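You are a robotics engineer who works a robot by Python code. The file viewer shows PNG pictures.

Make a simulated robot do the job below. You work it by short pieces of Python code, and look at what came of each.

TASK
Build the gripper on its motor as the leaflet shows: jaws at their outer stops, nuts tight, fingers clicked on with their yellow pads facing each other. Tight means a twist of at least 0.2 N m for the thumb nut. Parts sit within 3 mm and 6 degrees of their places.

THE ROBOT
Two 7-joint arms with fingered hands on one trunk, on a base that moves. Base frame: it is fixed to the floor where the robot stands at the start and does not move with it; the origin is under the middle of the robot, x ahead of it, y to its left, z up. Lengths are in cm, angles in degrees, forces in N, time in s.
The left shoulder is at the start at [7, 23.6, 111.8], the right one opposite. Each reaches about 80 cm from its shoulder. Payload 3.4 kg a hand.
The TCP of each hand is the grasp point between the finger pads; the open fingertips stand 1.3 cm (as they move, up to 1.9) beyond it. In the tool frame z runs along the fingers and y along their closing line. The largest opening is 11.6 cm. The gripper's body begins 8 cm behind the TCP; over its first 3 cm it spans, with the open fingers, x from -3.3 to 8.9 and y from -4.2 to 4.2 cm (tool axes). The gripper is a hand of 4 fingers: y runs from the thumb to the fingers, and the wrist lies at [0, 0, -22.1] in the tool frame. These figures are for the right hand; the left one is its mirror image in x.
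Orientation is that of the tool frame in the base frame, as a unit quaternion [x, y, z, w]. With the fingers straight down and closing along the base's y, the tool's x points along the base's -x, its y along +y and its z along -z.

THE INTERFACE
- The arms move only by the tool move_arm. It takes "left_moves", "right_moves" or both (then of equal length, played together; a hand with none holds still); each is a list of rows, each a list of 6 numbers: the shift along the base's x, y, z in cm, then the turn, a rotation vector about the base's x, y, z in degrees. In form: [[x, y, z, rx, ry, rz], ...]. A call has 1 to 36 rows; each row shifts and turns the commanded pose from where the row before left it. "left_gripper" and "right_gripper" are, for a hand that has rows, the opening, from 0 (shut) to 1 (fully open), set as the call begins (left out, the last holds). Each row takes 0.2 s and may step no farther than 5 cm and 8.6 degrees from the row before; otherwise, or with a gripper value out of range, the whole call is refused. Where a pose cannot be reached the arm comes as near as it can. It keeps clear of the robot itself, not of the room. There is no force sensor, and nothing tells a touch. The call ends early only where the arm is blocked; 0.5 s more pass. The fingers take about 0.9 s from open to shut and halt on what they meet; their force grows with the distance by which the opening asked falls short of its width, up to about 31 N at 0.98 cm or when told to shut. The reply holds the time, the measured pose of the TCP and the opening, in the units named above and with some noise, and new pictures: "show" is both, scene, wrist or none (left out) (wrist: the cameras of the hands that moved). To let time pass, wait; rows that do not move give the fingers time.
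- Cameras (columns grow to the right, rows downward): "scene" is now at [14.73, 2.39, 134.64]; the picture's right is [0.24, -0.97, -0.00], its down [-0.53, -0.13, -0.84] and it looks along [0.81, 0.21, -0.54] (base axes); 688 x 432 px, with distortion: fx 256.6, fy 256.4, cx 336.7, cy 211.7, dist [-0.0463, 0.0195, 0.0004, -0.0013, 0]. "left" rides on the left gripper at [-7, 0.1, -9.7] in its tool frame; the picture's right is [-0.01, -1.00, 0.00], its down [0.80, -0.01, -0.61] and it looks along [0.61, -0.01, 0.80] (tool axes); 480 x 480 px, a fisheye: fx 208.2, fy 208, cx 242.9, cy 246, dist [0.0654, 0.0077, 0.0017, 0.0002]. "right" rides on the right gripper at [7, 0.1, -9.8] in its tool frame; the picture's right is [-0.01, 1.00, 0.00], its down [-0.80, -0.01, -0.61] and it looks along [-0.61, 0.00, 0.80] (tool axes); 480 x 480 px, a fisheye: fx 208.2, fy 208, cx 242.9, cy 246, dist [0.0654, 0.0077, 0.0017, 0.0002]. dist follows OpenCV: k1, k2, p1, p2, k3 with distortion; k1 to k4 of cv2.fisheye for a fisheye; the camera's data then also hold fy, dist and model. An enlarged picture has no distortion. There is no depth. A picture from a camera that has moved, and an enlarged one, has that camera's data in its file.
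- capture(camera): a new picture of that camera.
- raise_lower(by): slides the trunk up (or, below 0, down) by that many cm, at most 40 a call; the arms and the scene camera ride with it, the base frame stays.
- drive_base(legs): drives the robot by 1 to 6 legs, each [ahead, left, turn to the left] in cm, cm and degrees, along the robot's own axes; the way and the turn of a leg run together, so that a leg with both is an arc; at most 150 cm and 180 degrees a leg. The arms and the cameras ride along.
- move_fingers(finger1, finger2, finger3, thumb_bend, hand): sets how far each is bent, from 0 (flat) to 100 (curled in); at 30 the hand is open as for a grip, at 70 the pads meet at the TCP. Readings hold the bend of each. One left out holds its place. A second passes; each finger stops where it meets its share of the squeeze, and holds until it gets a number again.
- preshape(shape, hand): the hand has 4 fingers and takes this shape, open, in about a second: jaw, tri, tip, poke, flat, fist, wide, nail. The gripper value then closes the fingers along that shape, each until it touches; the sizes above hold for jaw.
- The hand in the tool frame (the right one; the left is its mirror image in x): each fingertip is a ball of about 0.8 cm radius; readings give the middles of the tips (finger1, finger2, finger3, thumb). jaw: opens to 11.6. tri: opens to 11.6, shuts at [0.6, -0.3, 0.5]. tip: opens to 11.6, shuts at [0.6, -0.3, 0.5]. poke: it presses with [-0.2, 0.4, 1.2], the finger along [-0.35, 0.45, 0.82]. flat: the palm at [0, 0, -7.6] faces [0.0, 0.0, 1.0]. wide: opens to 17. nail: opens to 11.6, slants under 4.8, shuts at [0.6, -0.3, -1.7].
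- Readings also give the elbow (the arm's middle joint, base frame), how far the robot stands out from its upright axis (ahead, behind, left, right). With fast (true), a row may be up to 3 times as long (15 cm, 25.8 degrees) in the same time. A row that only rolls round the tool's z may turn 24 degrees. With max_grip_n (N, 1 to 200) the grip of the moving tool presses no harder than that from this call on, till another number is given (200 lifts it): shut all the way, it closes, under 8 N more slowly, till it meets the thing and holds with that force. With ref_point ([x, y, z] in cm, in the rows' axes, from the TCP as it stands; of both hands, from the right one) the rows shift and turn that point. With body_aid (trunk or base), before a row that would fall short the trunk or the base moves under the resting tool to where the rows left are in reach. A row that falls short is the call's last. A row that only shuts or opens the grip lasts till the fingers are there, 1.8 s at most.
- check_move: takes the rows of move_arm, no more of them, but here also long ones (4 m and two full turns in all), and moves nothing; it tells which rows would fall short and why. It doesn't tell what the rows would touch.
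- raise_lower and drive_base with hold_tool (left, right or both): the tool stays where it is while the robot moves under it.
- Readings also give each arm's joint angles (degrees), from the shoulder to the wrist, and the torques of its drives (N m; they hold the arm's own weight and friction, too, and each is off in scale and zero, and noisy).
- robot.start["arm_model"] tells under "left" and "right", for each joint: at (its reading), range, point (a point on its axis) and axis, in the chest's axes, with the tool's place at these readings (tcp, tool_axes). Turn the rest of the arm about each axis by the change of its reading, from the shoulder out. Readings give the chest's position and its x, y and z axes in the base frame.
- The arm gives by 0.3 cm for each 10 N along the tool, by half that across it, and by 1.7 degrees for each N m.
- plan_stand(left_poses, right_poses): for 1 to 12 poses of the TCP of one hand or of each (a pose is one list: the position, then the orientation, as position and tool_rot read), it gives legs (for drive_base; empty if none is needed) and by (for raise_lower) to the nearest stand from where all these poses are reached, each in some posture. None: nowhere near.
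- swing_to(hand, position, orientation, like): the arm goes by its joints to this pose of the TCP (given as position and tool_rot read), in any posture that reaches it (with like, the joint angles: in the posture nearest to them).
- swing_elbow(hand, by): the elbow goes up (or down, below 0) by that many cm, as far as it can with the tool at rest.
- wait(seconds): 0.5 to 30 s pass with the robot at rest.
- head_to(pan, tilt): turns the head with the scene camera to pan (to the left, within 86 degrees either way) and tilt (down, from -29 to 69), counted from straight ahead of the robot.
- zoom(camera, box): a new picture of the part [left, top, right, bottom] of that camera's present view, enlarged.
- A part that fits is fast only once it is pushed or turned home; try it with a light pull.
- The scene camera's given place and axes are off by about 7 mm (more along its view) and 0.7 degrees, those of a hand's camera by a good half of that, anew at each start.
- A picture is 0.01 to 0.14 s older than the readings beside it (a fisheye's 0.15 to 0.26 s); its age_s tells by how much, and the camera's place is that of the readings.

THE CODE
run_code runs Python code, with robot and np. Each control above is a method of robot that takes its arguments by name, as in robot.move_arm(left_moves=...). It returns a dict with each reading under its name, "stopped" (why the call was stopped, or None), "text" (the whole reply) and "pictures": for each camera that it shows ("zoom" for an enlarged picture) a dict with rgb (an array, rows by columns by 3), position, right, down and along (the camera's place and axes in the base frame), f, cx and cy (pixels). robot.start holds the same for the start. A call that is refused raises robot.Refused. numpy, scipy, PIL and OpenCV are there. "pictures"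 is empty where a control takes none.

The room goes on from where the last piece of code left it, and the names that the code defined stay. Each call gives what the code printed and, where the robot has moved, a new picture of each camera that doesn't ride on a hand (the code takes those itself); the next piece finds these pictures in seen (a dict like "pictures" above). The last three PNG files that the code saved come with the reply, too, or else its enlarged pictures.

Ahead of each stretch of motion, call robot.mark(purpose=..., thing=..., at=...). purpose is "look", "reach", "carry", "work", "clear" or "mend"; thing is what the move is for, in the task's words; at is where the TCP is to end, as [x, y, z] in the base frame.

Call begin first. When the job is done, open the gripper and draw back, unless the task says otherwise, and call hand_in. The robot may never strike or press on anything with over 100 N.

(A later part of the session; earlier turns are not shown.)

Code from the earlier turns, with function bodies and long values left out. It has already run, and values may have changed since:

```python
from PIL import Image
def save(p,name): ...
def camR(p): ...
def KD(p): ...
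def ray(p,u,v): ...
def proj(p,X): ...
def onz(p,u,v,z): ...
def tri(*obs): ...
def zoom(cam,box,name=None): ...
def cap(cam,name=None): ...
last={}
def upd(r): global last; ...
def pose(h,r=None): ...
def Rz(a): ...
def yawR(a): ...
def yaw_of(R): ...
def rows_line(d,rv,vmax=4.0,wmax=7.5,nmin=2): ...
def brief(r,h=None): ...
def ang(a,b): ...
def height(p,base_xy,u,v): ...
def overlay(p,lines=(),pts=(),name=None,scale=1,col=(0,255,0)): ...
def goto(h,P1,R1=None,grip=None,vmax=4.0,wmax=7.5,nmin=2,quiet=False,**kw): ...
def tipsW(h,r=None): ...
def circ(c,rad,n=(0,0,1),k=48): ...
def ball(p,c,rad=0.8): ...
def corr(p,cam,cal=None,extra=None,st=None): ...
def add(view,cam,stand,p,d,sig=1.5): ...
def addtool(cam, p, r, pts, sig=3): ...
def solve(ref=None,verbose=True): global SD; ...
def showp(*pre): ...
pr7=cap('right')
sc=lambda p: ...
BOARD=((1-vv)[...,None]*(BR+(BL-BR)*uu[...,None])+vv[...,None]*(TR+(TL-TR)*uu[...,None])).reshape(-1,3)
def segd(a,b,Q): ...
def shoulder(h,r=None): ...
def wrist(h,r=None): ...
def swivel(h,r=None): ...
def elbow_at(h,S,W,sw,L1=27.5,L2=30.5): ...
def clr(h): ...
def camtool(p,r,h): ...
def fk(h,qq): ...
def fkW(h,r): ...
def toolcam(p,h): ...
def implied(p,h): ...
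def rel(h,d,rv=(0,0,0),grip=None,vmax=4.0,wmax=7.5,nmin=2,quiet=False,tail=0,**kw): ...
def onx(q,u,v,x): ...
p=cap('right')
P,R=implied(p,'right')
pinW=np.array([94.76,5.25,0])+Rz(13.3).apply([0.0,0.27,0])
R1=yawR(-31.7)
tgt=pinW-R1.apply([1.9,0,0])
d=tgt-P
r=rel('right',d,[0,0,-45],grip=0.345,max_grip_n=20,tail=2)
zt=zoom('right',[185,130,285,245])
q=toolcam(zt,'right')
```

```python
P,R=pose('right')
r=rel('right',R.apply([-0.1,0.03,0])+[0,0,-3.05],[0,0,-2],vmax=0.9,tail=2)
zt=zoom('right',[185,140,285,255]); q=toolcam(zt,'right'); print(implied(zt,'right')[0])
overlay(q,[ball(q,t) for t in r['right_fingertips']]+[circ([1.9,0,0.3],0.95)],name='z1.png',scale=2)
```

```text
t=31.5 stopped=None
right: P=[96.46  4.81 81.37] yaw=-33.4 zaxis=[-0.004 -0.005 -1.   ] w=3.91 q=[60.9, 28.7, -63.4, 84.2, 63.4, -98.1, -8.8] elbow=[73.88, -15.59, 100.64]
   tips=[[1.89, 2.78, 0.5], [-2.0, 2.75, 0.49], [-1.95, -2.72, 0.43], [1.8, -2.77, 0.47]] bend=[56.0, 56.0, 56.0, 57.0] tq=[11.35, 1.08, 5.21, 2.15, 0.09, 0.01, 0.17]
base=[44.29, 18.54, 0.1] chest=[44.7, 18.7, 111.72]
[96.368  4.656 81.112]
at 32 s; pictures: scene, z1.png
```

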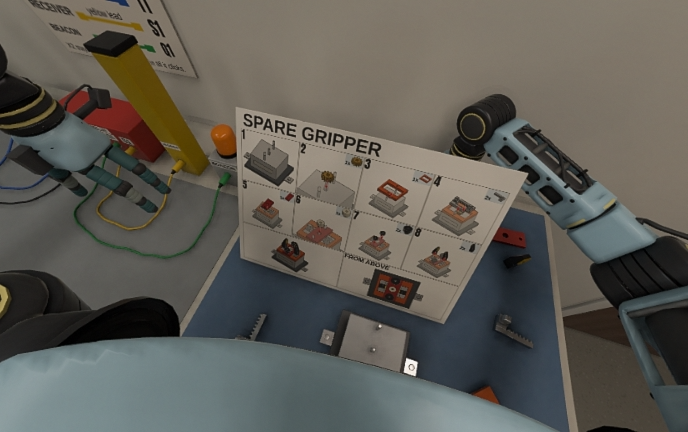

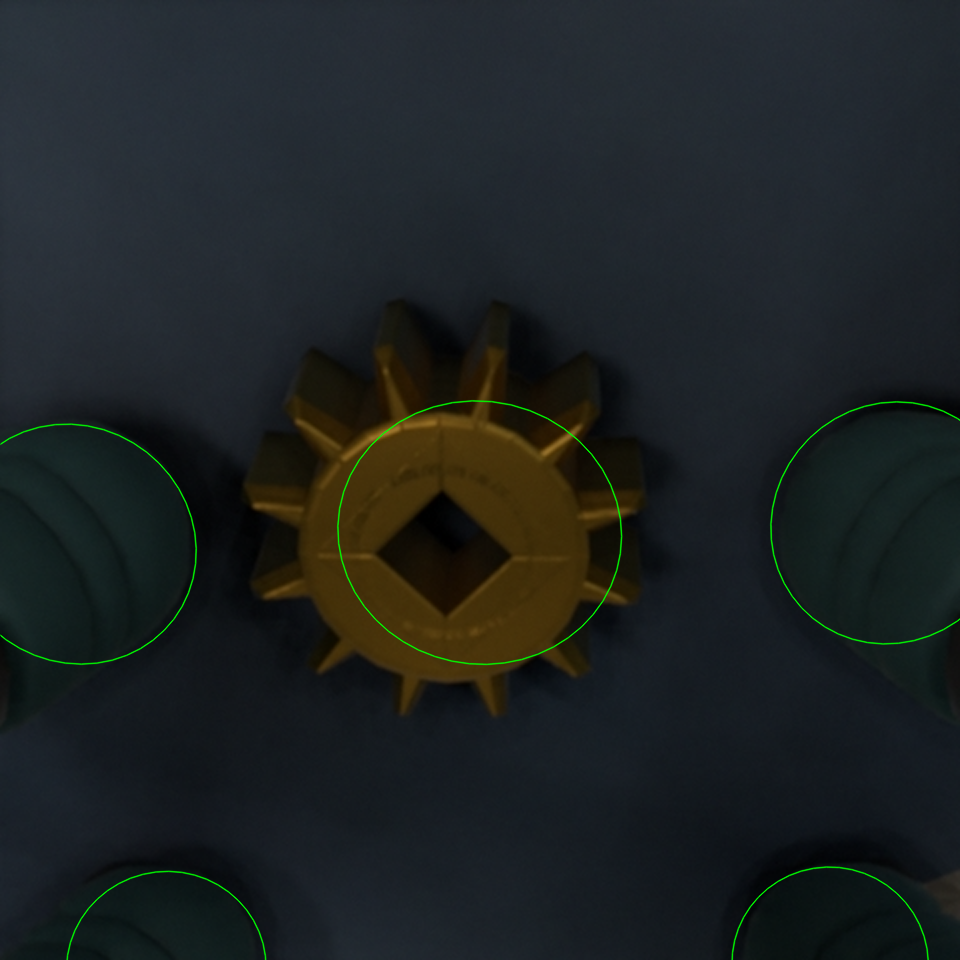

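```python
r=upd(robot.move_fingers(finger1=72,thumb_bend=72,hand='right')); brief(r,'right')
zt=zoom('right',[185,140,285,255]); q=toolcam(zt,'right'); print(implied(zt,'right')[0])
overlay(q,[ball(q,t) for t in r['right_fingertips']]+[circ([1.9,0,0.3],0.95)],name='z1.png',scale=2)
```

```text
t=32.9 stopped=None
right: P=[96.58  4.81 81.6 ] yaw=-33.4 zaxis=[-0.001  0.002 -1.   ] w=2.22 q=[61.0, 28.8, -63.2, 84.2, 63.6, -98.1, -9.1] elbow=[74.01, -16.0, 100.58]
   tips=[[1.88, 3.82, 0.66], [-2.0, 2.75, 0.49], [-1.95, -2.72, 0.43], [1.73, 0.25, -0.09]] bend=[49.0, 56.0, 56.0, 78.0] tq=[9.75, 0.7, 3.91, 2.16, -0.01, 0.17, 0.17]
base=[44.29, 18.54, 0.1] chest=[44.62, 18.69, 111.72]
[96.551  4.556 81.34 ]
at 33 s; pictures: scene, z1.png
```

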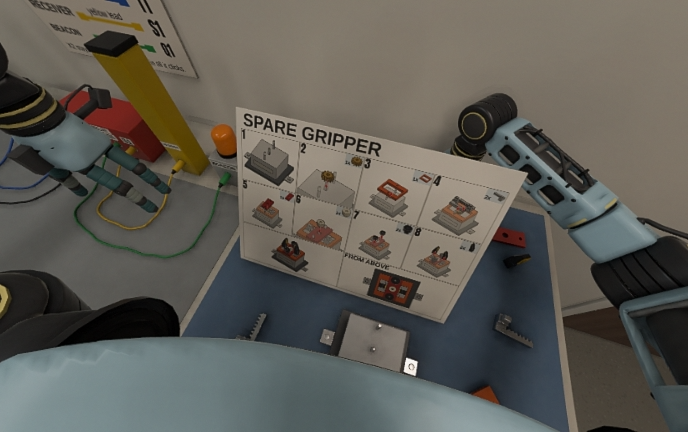

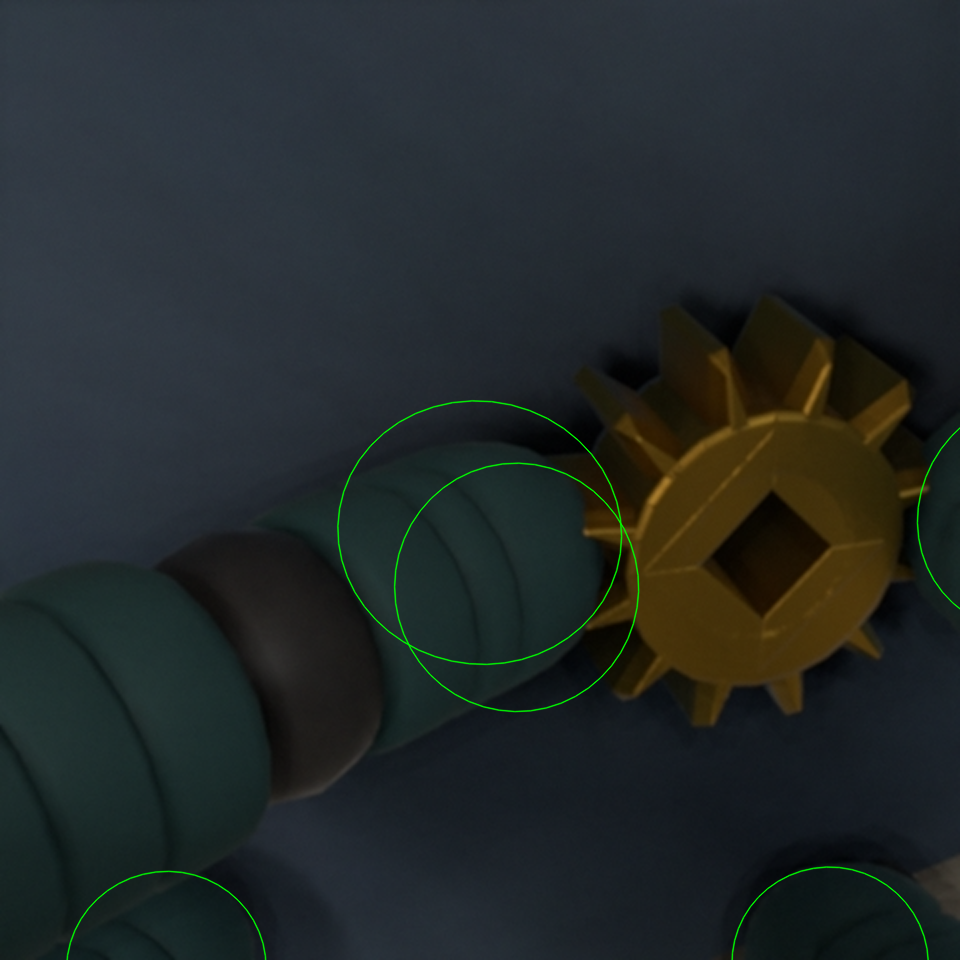

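```python
print(last['text'])
p=cap('right'); overlay(p,name='r.png',scale=2)
```

```text
t: 32.9
left_position: [72.2, 60.69, 97.9]
left_tool_rot: [-0.002, 1.0, 0.0, -0.002]
left_gripper_width: 11.59
left_shape: jaw
left_bend: [30.0, 30.0, 30.0, 30.0]
left_fingertips: [[-1.91, 6.59, 0.44], [1.95, 6.6, 0.52], [1.86, -6.62, 0.48], [-1.86, -6.57, 0.52]]
left_joint angles: [70.8, 115.6, -57.4, 131.6, 106.2, -95.7, 109.2]
left_joint torques: [1.95, 2.89, 5.71, -1.42, 0.06, -0.04, -0.07]
left_elbow: [42.45, 67.89, 116.31]
right_position: [96.58, 4.81, 81.6]
right_tool_rot: [0.287, 0.958, 0.001, -0.001]
right_gripper_width: 2.22
right_shape: fingers
right_bend: [49.0, 56.0, 56.0, 78.0]
right_fingertips: [[1.88, 3.82, 0.66], [-2.0, 2.75, 0.49], [-1.95, -2.72, 0.43], [1.73, 0.25, -0.09]]
right_joint angles: [61.0, 28.8, -63.2, 84.2, 63.6, -98.1, -9.1]
right_joint torques: [9.75, 0.7, 3.91, 2.16, -0.01, 0.17, 0.17]
right_elbow: [74.01, -16.0, 100.58]
trunk travel left (down, up): [-62.5, 31.5]
robot x, y, heading: [44.29, 18.54, 0.1]
stands out: [57.9, 26.3, 56.1, 42.1]
chest position: [44.62, 18.69, 111.72]
chest axes: [[1.0, 0.0031, -0.0011], [-0.0031, 1.0, -0.0009], [0.0011, 0.0009, 1.0]]
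head pan, tilt: [13.9, 58.1]
at 33 s; pictures: r.png
```

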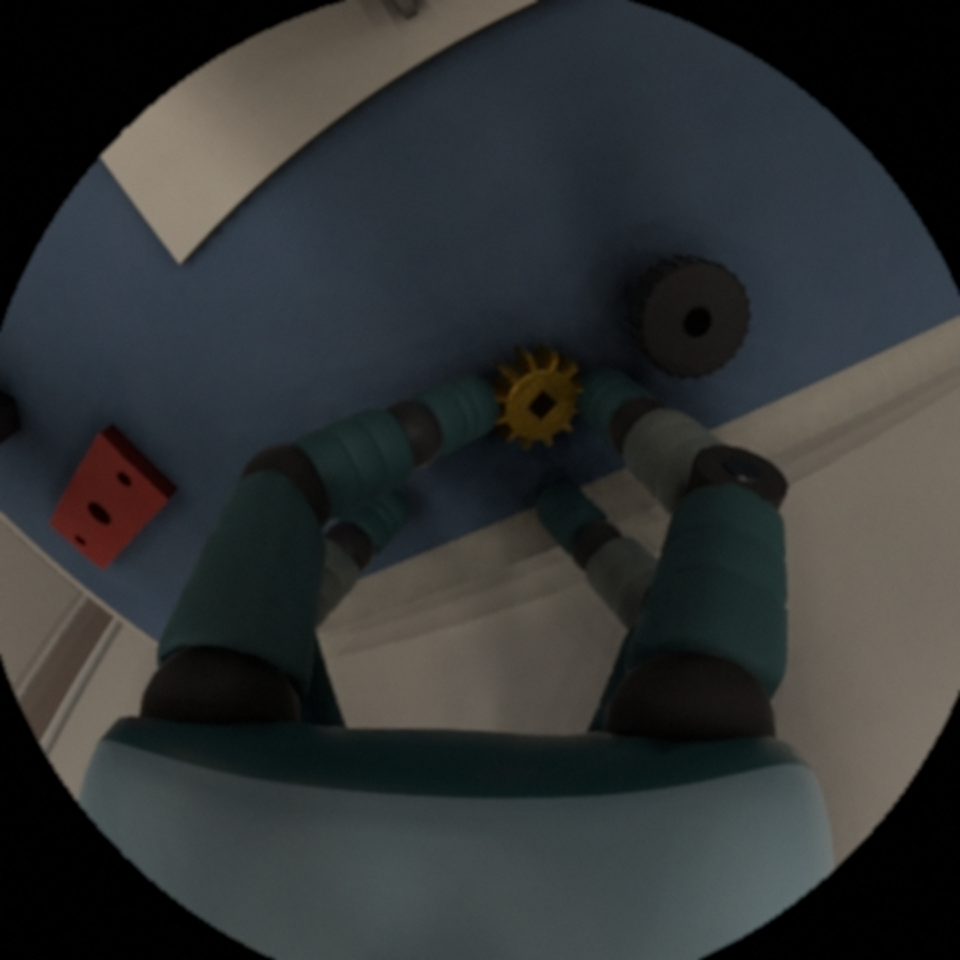

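```python
r=rel('right',[0,0,0.1],grip=0.36,tail=5)
zt=zoom('right',[185,140,295,250]); q=toolcam(zt,'right'); print(implied(zt,'right')[0])
overlay(q,[ball(q,t) for t in r['right_fingertips']]+[circ([1.9,0,0.3],0.95)],name='z1.png',scale=2)
```

```text
t=35.1 stopped=None
right: P=[96.44  4.69 81.46] yaw=-33.4 zaxis=[-0.001  0.002 -1.   ] w=4.24 q=[60.8, 29.1, -63.2, 84.6, 63.5, -98.0, -8.9] elbow=[74.12, -16.0, 100.57]
   tips=[[1.86, 3.08, 0.37], [-1.84, 2.96, 0.44], [-1.91, -2.98, 0.49], [1.76, -2.85, 0.49]] bend=[55.0, 55.0, 55.0, 56.0] tq=[11.78, 0.52, 5.55, 2.53, 0.06, -0.04, 0.14]
base=[44.29, 18.54, 0.1] chest=[44.71, 18.7, 111.72]
[96.412  4.509 81.191]
at 35 s; pictures: scene, z1.png
```

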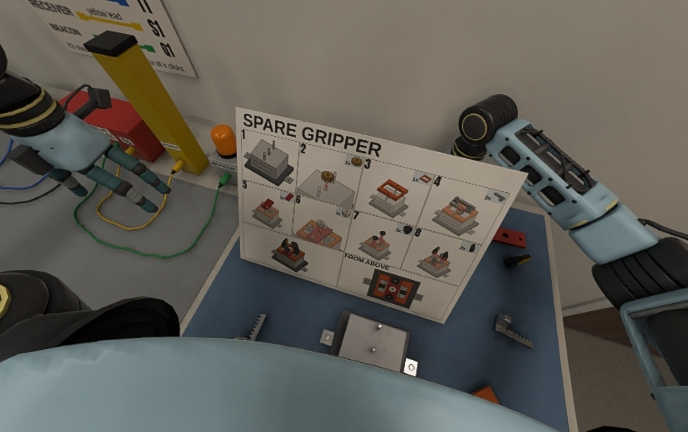

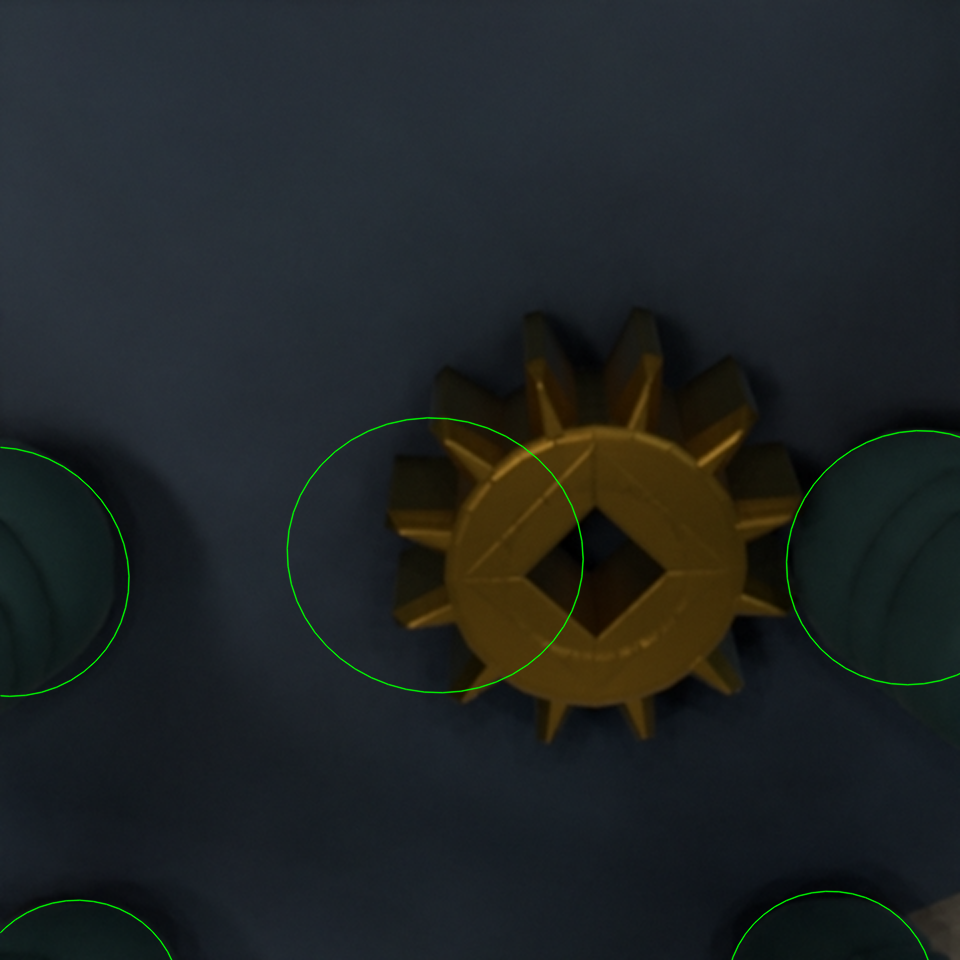

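```python
P,R=pose('right')
r=rel('right',R.apply([-0.03,0.95,0])+[0,0,0.03],quiet=True)
r=upd(robot.move_arm(right_moves=[[0]*6]*6,right_gripper=0.15)); brief(r,'right')
zt=zoom('right',[185,140,295,250]); q=toolcam(zt,'right'); print(implied(zt,'right')[0])
overlay(q,[ball(q,t) for t in r['right_fingertips']]+[circ([1.9,0,0.3],0.95)],name='z1.png',scale=2)
```

```text
t=38.5 stopped=None
right: P=[97.16  5.56 81.83] yaw=-33.4 zaxis=[-0.002  0.007 -1.   ] w=1.97 q=[61.8, 27.0, -63.1, 81.8, 63.6, -98.0, -9.5] elbow=[74.25, -15.26, 100.68]
   tips=[[1.93, 1.36, 0.16], [-1.88, 0.81, 0.06], [-1.84, -0.85, 0.11], [1.76, -1.69, 0.43]] bend=[66.0, 71.0, 71.0, 63.0] tq=[8.6, 0.37, 2.83, 1.53, -0.1, 0.01, 0.16]
base=[44.29, 18.54, 0.1] chest=[44.54, 18.67, 111.81]
[97.138  5.414 81.712]
at 38 s; pictures: scene, z1.png
```

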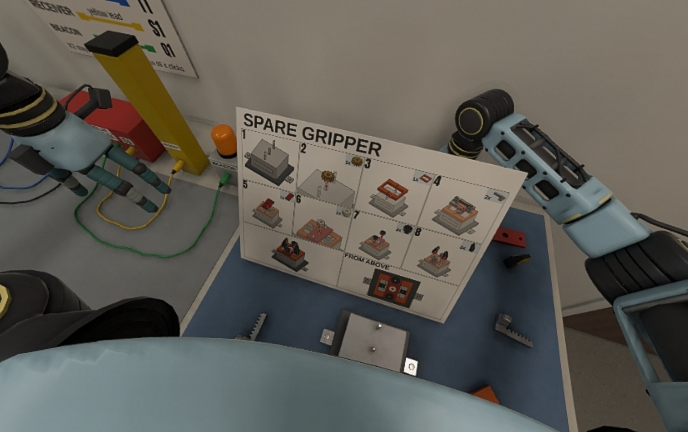

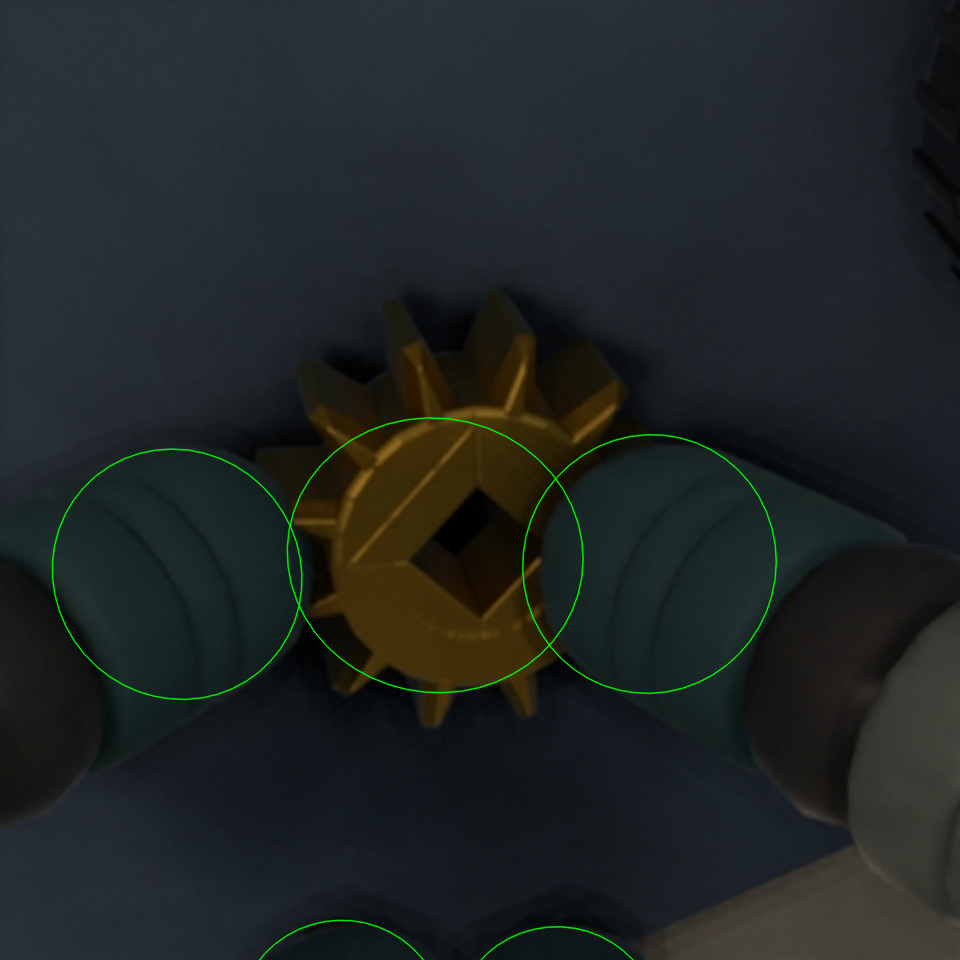

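```python
r=upd(robot.move_arm(right_moves=[[0]*6]*3,right_gripper=0.33,max_grip_n=5)); brief(r,'right')
r=upd(robot.wait(seconds=0.5)); brief(r,'right')
zt=zoom('right',[185,140,295,250]); q=toolcam(zt,'right'); print(implied(zt,'right')[0])
overlay(q,[ball(q,t) for t in r['right_fingertips']]+[circ([1.9,0,0.3],0.95)],name='z1.png',scale=2)
zn=zoom('right',[250,215,310,275]); q=toolcam(zn,'right'); im=overlay(q,[ball(q,t) for t in r['right_fingertips']],scale=2); Image.fromarray(np.clip(im*2.2,0,255).astype(np.uint8)).save('z2.png')
zh=zoom('scene',[125,180,175,220],'z3.png')
```

```text
t=40.0 stopped=None
right: P=[97.15  5.51 81.58] yaw=-33.5 zaxis=[ 0.  0. -1.] w=3.85 q=[61.6, 27.0, -63.4, 81.9, 63.2, -97.9, -9.3] elbow=[74.61, -15.17, 100.92]
   tips=[[1.94, 2.7, 0.52], [-1.91, 2.59, 0.51], [-1.88, -2.72, 0.46], [1.72, -2.7, 0.45]] bend=[57.0, 57.0, 57.0, 57.0] tq=[12.29, 0.65, 5.48, 2.81, 0.11, -0.05, 0.22]
base=[44.29, 18.54, 0.1] chest=[44.56, 18.76, 111.8]
t=40.5 stopped=None
right: P=[97.15  5.52 81.58] yaw=-33.5 zaxis=[ 0.  0. -1.] w=3.86 q=[61.6, 27.0, -63.4, 81.9, 63.2, -97.9, -9.3] elbow=[74.61, -15.17, 100.92]
   tips=[[1.94, 2.7, 0.52], [-1.91, 2.59, 0.51], [-1.89, -2.74, 0.34], [1.72, -2.7, 0.45]] bend=[57.0, 57.0, 57.0, 57.0] tq=[12.14, 0.23, 5.56, 2.7, 0.07, -0.01, 0.16]
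base=[44.29, 18.54, 0.1] chest=[44.55, 18.76, 111.8]
[97.104  5.378 81.38 ]
at 41 s; pictures: scene, z1.png, z2.png, z3.png
```

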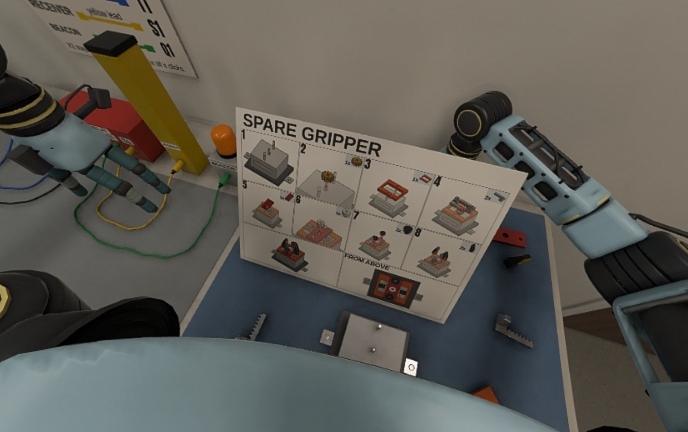

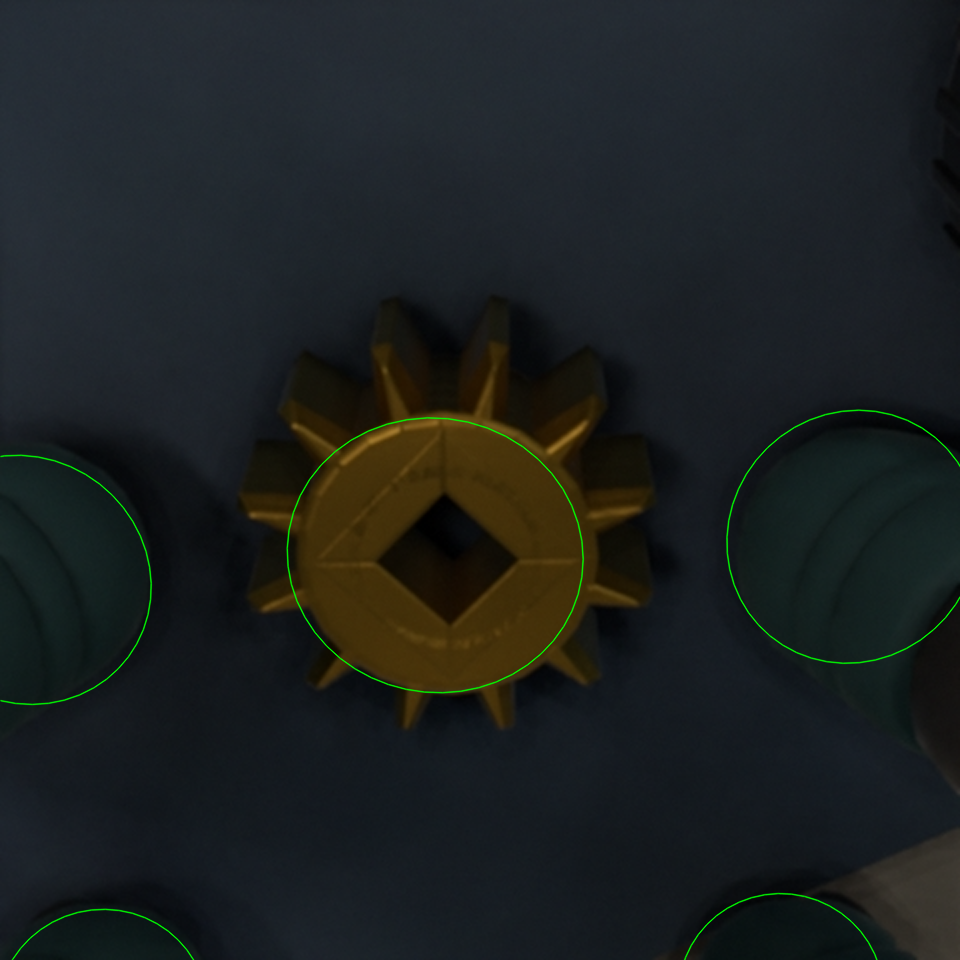

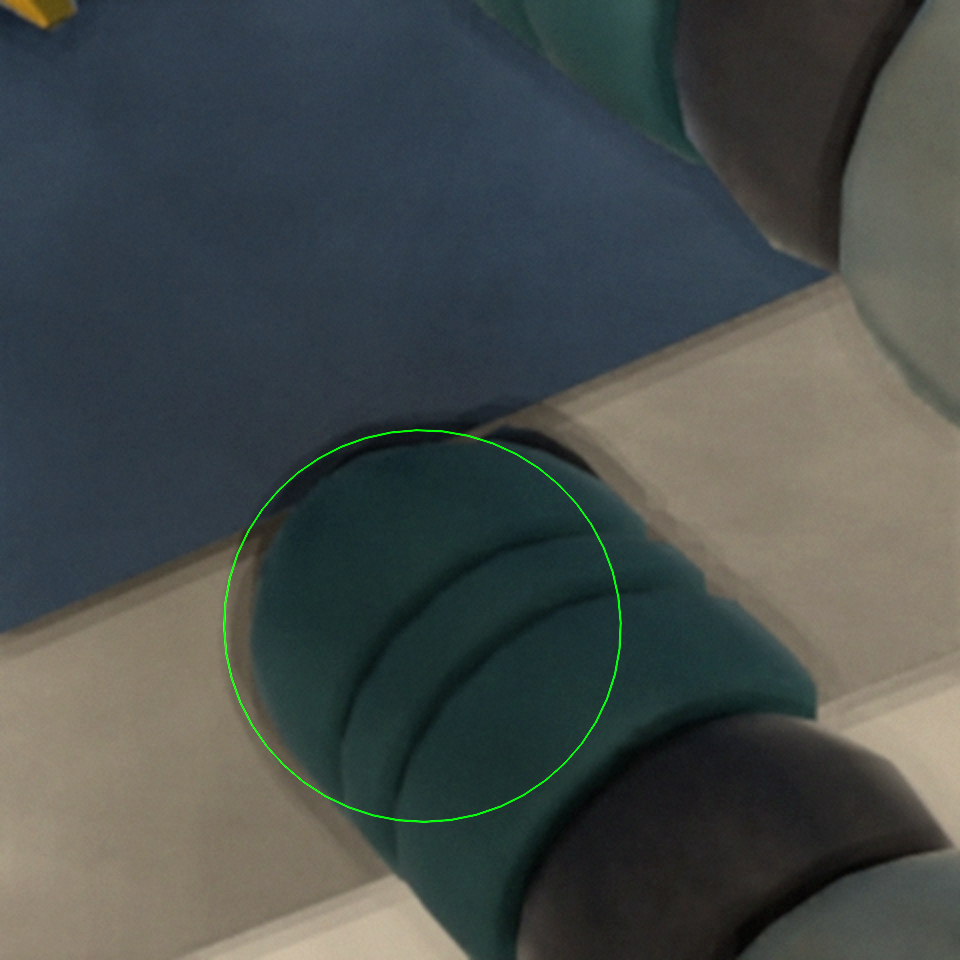

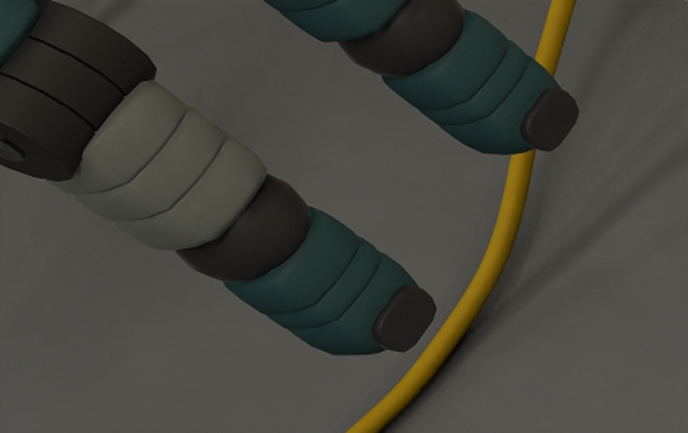

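```python
r=rel('right',[0.03,0.06,-0.17],quiet=True)
r=upd(robot.move_arm(right_moves=[[0]*6],right_gripper=0.0,max_grip_n=5)); brief(r,'right')
r=upd(robot.wait(seconds=0.5)); brief(r,'right')
def lookT(h,box,extra=(),name='z1.png',gain=1.0,balls=True,pts=()):
    z=zoom(h,box); q=toolcam(z,h)
    im=overlay(q,([ball(q,t) for t in last[h+'_fingertips']] if balls else [])+list(extra),pts=pts,scale=2)
    Image.fromarray(np.clip(im*gain,0,255).astype(np.uint8)).save(name); return z,q
zt,q=lookT('right',[185,140,295,250],[circ([1.9,0,0.3],0.95)],gain=1.5)
```

```text
t=42.5 stopped=None
right: P=[97.16  5.54 81.42] yaw=-33.5 zaxis=[-0.001  0.002 -1.   ] w=1.82 q=[61.5, 26.9, -63.4, 81.7, 63.2, -97.7, -9.4] elbow=[74.67, -15.05, 100.67]
   tips=[[1.84, 2.03, 0.53], [-1.88, 0.79, 0.51], [-1.94, -1.14, 0.37], [1.84, -2.12, 0.45]] bend=[61.0, 70.0, 68.0, 61.0] tq=[11.33, 1.16, 4.94, 2.17, -0.12, -0.21, 0.17]
base=[44.29, 18.54, 0.1] chest=[44.52, 18.79, 111.8]
t=43.0 stopped=None
right: P=[97.17  5.51 81.38] yaw=-33.5 zaxis=[ 0.  0. -1.] w=1.68 q=[61.5, 26.9, -63.5, 81.7, 63.1, -97.7, -9.4] elbow=[74.67, -15.05, 100.67]
   tips=[[1.89, 1.88, 0.52], [-1.88, 0.38, 0.4], [-1.81, -0.84, 0.42], [1.83, -2.01, 0.41]] bend=[63.0, 72.0, 70.0, 61.0] tq=[11.0, 0.72, 4.79, 2.62, 0.02, -0.24, 0.17]
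base=[44.29, 18.54, 0.1] chest=[44.54, 18.77, 111.8]
at 43 s; pictures: scene, z1.png
```

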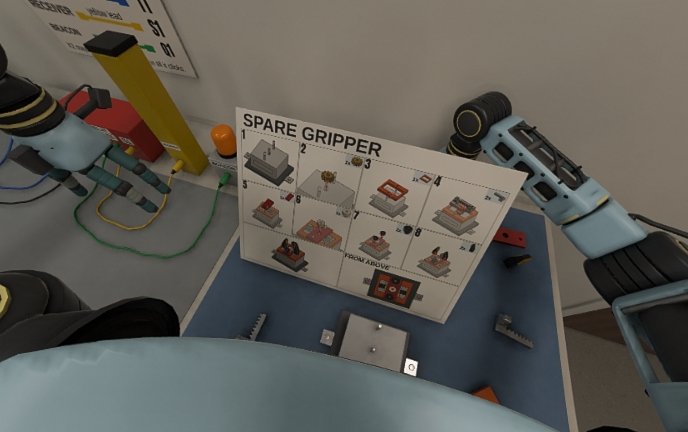

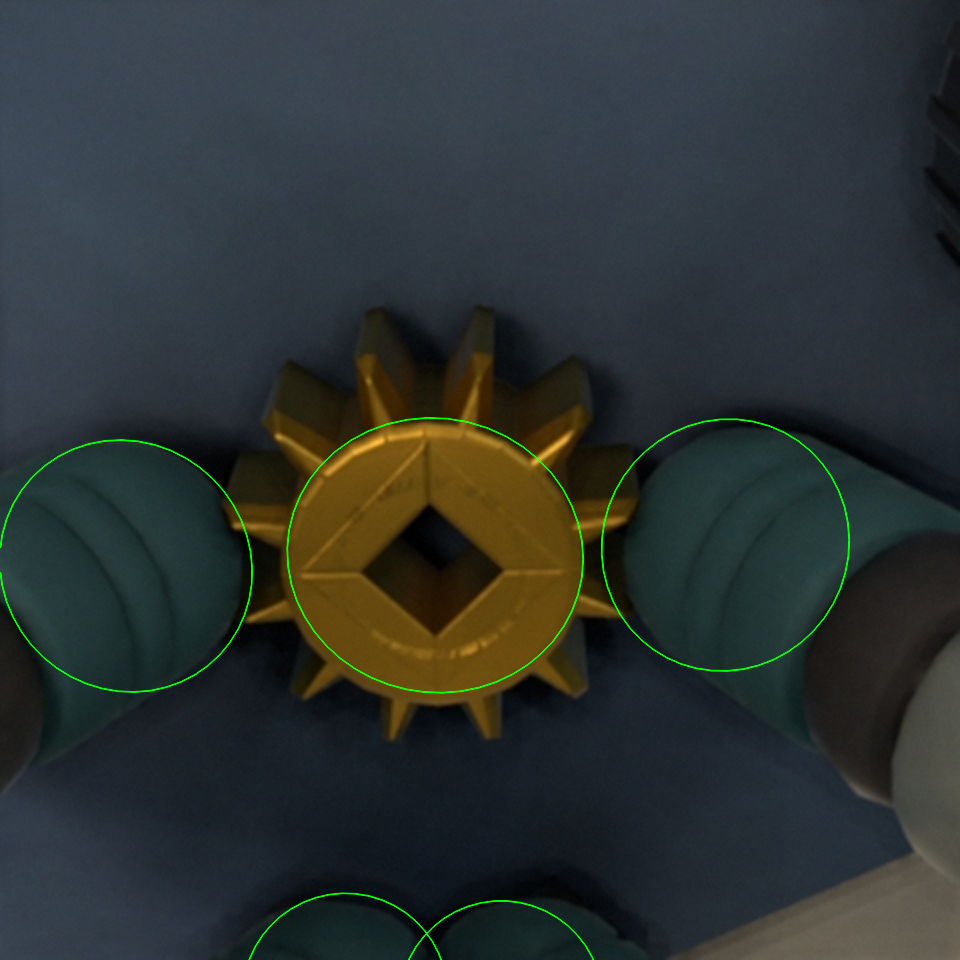

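```python
robot.mark(purpose="carry",thing="pinion",at=[61.5,14.2,87.4])
r=rel('right',[0,0,3.0],vmax=0.8,tail=2)
zt,q=lookT('right',[185,140,295,250],[circ([1.9,0,0.3],0.95)],gain=1.5)
```

```text
t=44.9 stopped=None
right: P=[96.81  5.53 84.38] yaw=-33.5 zaxis=[ 0.  0. -1.] w=1.69 q=[63.6, 27.4, -61.8, 84.1, 64.8, -101.5, -8.1] elbow=[74.9, -15.29, 101.61]
   tips=[[1.89, 1.88, 0.52], [-1.91, 0.38, 0.19], [-1.81, -0.84, 0.42], [1.82, -1.97, 0.39]] bend=[63.0, 72.0, 70.0, 61.0] tq=[12.64, 0.13, 5.61, 2.22, 0.16, -0.08, 0.11]
base=[44.29, 18.54, 0.1] chest=[44.55, 18.76, 111.8]
at 45 s; pictures: scene, z1.png
```

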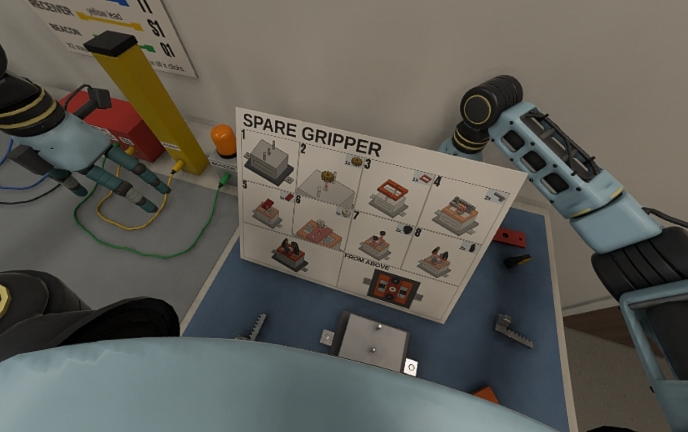

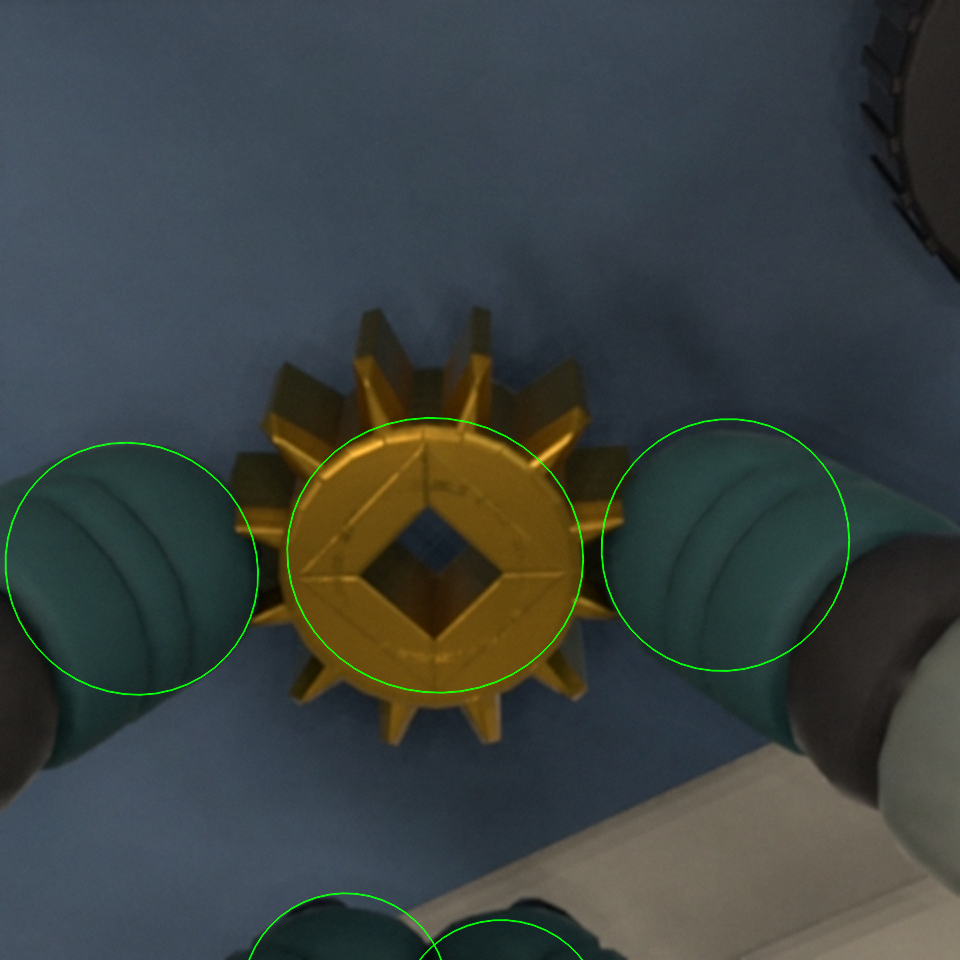

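```python
r=goto('right',[93,-7,93],yawR(20),vmax=2.5); print(clr('right'))
r=upd(robot.drive_base(legs=[[-30,0,0]])); brief(r)
zt,q=lookT('right',[185,140,295,250],[circ([1.9,0,0.3],0.95)],gain=1.5)
```

```text
t=47.3 stopped=None
right: P=[93.41 -7.   93.11] yaw=19.8 zaxis=[-0.006 -0.001 -1.   ] w=1.69 q=[71.8, 51.9, -60.7, 98.8, 81.0, -106.2, -66.9] elbow=[69.68, -25.03, 107.23]
   tips=[[1.89, 1.88, 0.52], [-1.91, 0.38, 0.19], [-1.81, -0.84, 0.42], [1.82, -1.97, 0.39]] bend=[63.0, 72.0, 70.0, 61.0] tq=[11.2, 1.39, 6.25, 1.11, 0.18, -0.08, 0.19]
base=[44.29, 18.54, 0.1] chest=[44.59, 18.62, 111.76]
15.6
t=49.8 stopped=None
left: P=[41.87 60.69 97.98] yaw=0.5 zaxis=[ 0.  0. -1.] w=11.59 q=[70.8, 115.7, -57.4, 131.7, 106.3, -95.7, 109.1] elbow=[12.2, 67.59, 116.57]
   tips=[[-1.91, 6.59, 0.44], [1.95, 6.6, 0.52], [1.86, -6.62, 0.48], [-1.86, -6.57, 0.52]] bend=[30.0, 30.0, 30.0, 30.0] tq=[1.58, 2.14, 5.6, -1.59, -0.07, -0.04, 0.0]
right: P=[63.34 -6.95 93.13] yaw=19.9 zaxis=[ 0.004  0.003 -1.   ] w=1.69 q=[71.7, 52.2, -60.6, 99.2, 80.9, -105.9, -66.7] elbow=[40.15, -25.26, 107.36]
   tips=[[1.89, 1.88, 0.52], [-1.91, 0.38, 0.19], [-1.81, -0.84, 0.42], [1.82, -1.97, 0.39]] bend=[63.0, 72.0, 70.0, 61.0] tq=[10.38, 1.38, 5.73, 0.82, -0.09, 0.04, 0.11]
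base=[14.63, 18.52, 0.5] chest=[14.68, 18.45, 111.93]
at 50 s; pictures: scene, z1.png
```

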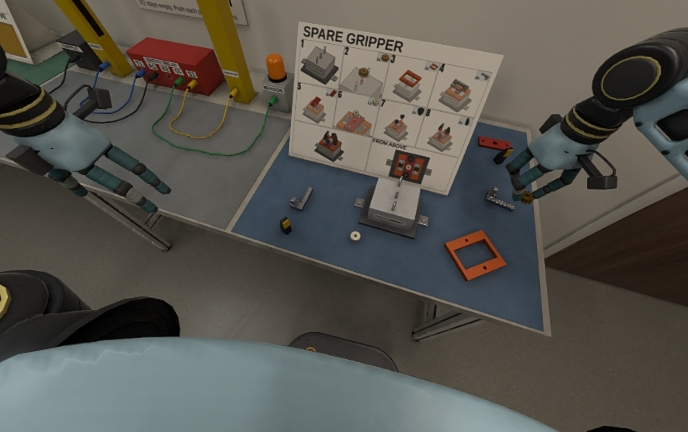

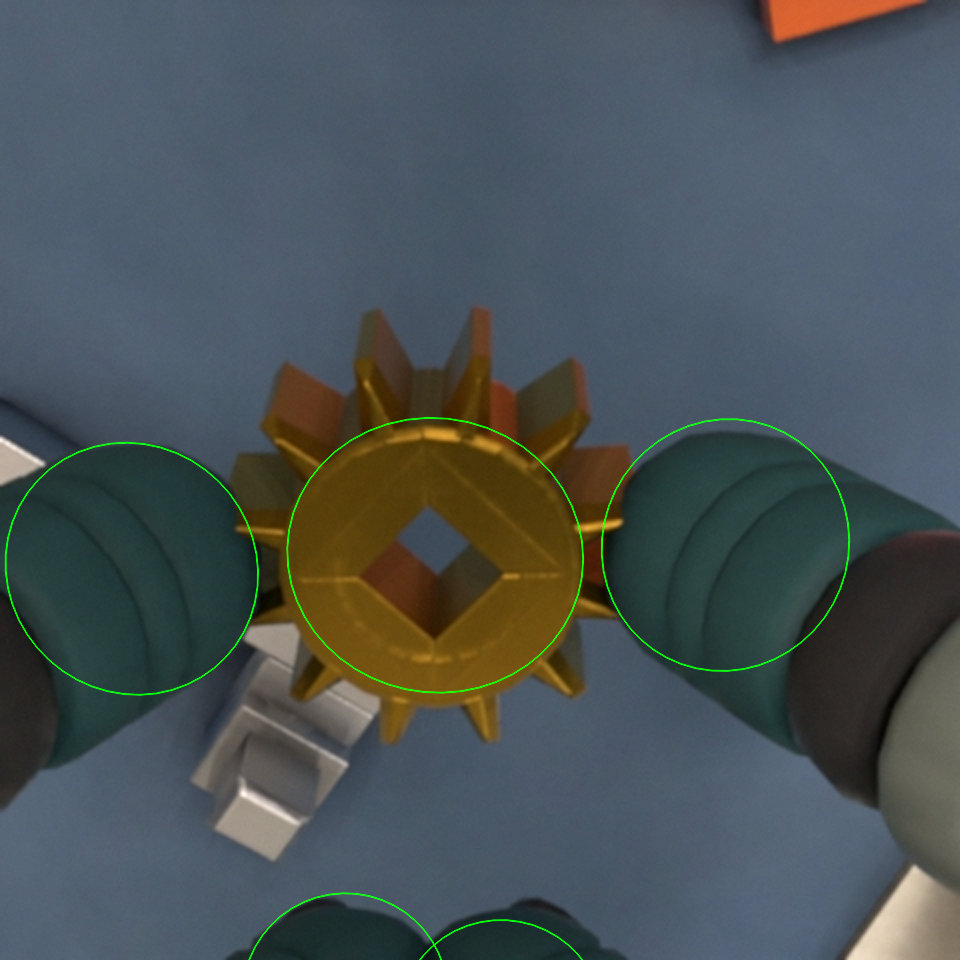

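```python
R1=yawR(40.6); tgt=np.array([60.05,15.5,94.8])-R1.apply([1.9,0,0])
P,R=pose('right'); print(robot.check_move(right_moves=[[*(tgt-P),0,0,20.7]])['text'])
def goto(h,P1,R1=None,grip=None,tail=2,**kw):
    P,R=pose(h)
    rv=np.zeros(3) if R1 is None else (R1*R.inv()).as_rotvec(degrees=True)
    return rel(h,np.array(P1)-P,rv,grip=grip,tail=tail,**kw)
r=goto('right',tgt,R1,vmax=3); rA=r
zA=zoom('right',[170,105,310,245]); overlay(zA,name='z1.png',scale=2)
sA=zoom('scene',[360,140,430,235],'z2.png')
```

```text
every row is in reach
right fingertips at the last pose, as now bent (base frame): [[58.9, 16.9, 94.2], [62.8, 18.3, 94.5], [63.6, 17.4, 94.4], [61.5, 14.1, 94.3]]
t=52.5 stopped=None
right: P=[61.51 16.81 94.63] yaw=40.6 zaxis=[ 0.  0. -1.] w=1.69 q=[86.4, 16.8, -76.3, 87.4, 85.8, -102.3, -60.5] elbow=[48.47, -9.85, 110.61]
   tips=[[1.87, 1.79, 0.46], [-1.91, 0.38, 0.19], [-1.81, -0.84, 0.42], [1.82, -1.97, 0.39]] bend=[63.0, 72.0, 70.0, 61.0] tq=[11.67, 0.55, 6.27, 1.07, 0.02, 0.02, 0.19]
base=[14.63, 18.51, 0.5] chest=[14.62, 18.48, 111.63]
at 52 s; pictures: scene, z1.png, z2.png
```

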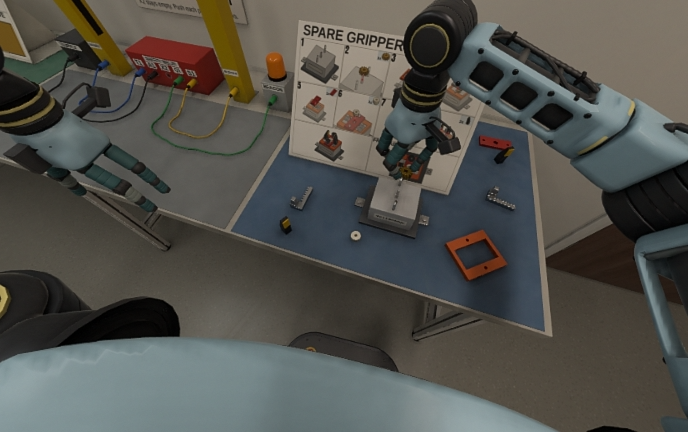

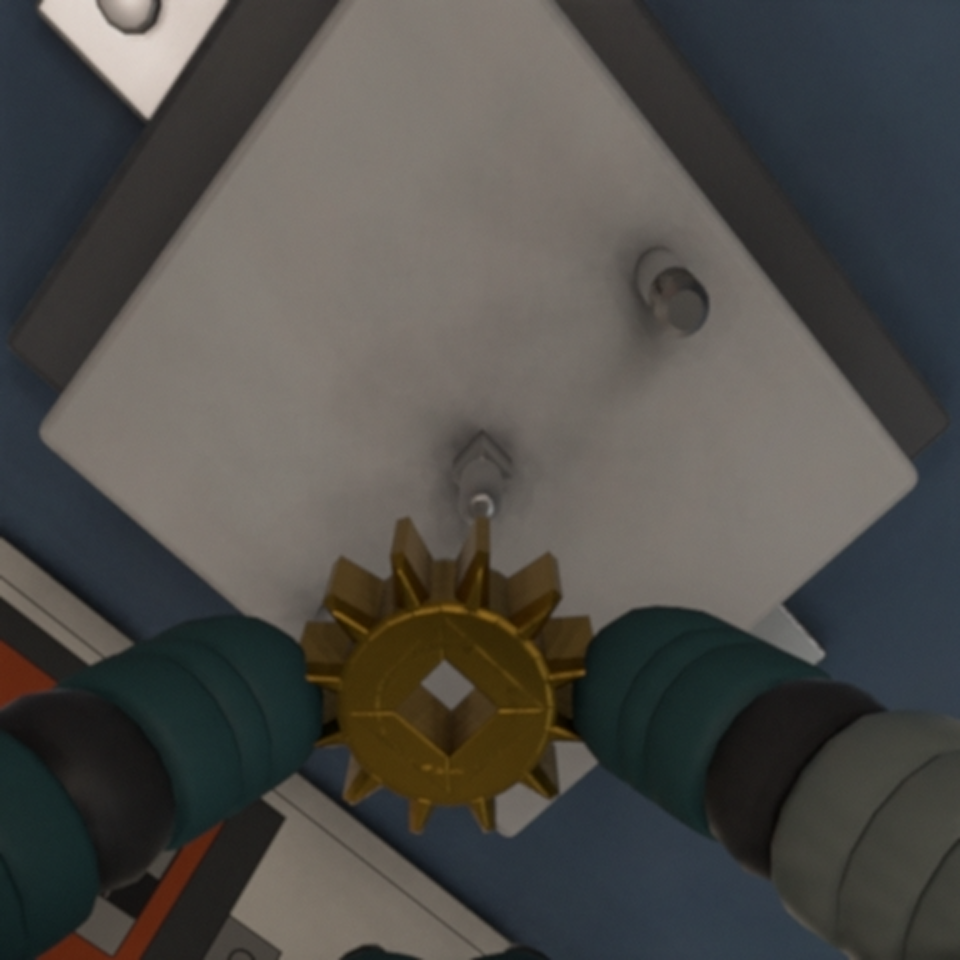

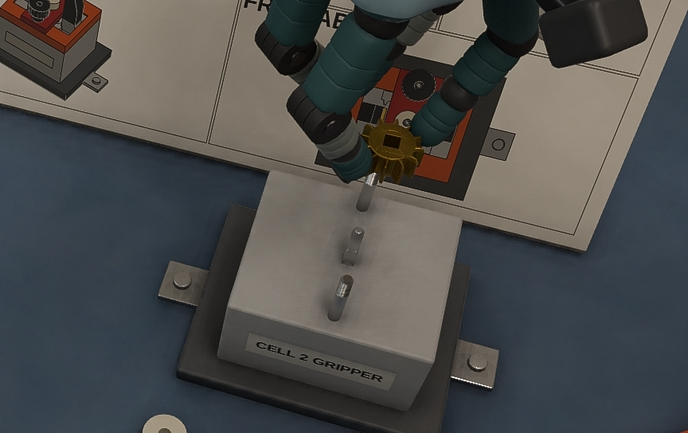

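```python
zA2=zoom('right',[205,135,285,230]); overlay(zA2,name='z1.png',scale=2)
sA2=zoom('scene',[375,160,420,215]); overlay(sA2,name='z2.png',scale=2)
```

```text
at 52 s; pictures: z1.png, z2.png
```

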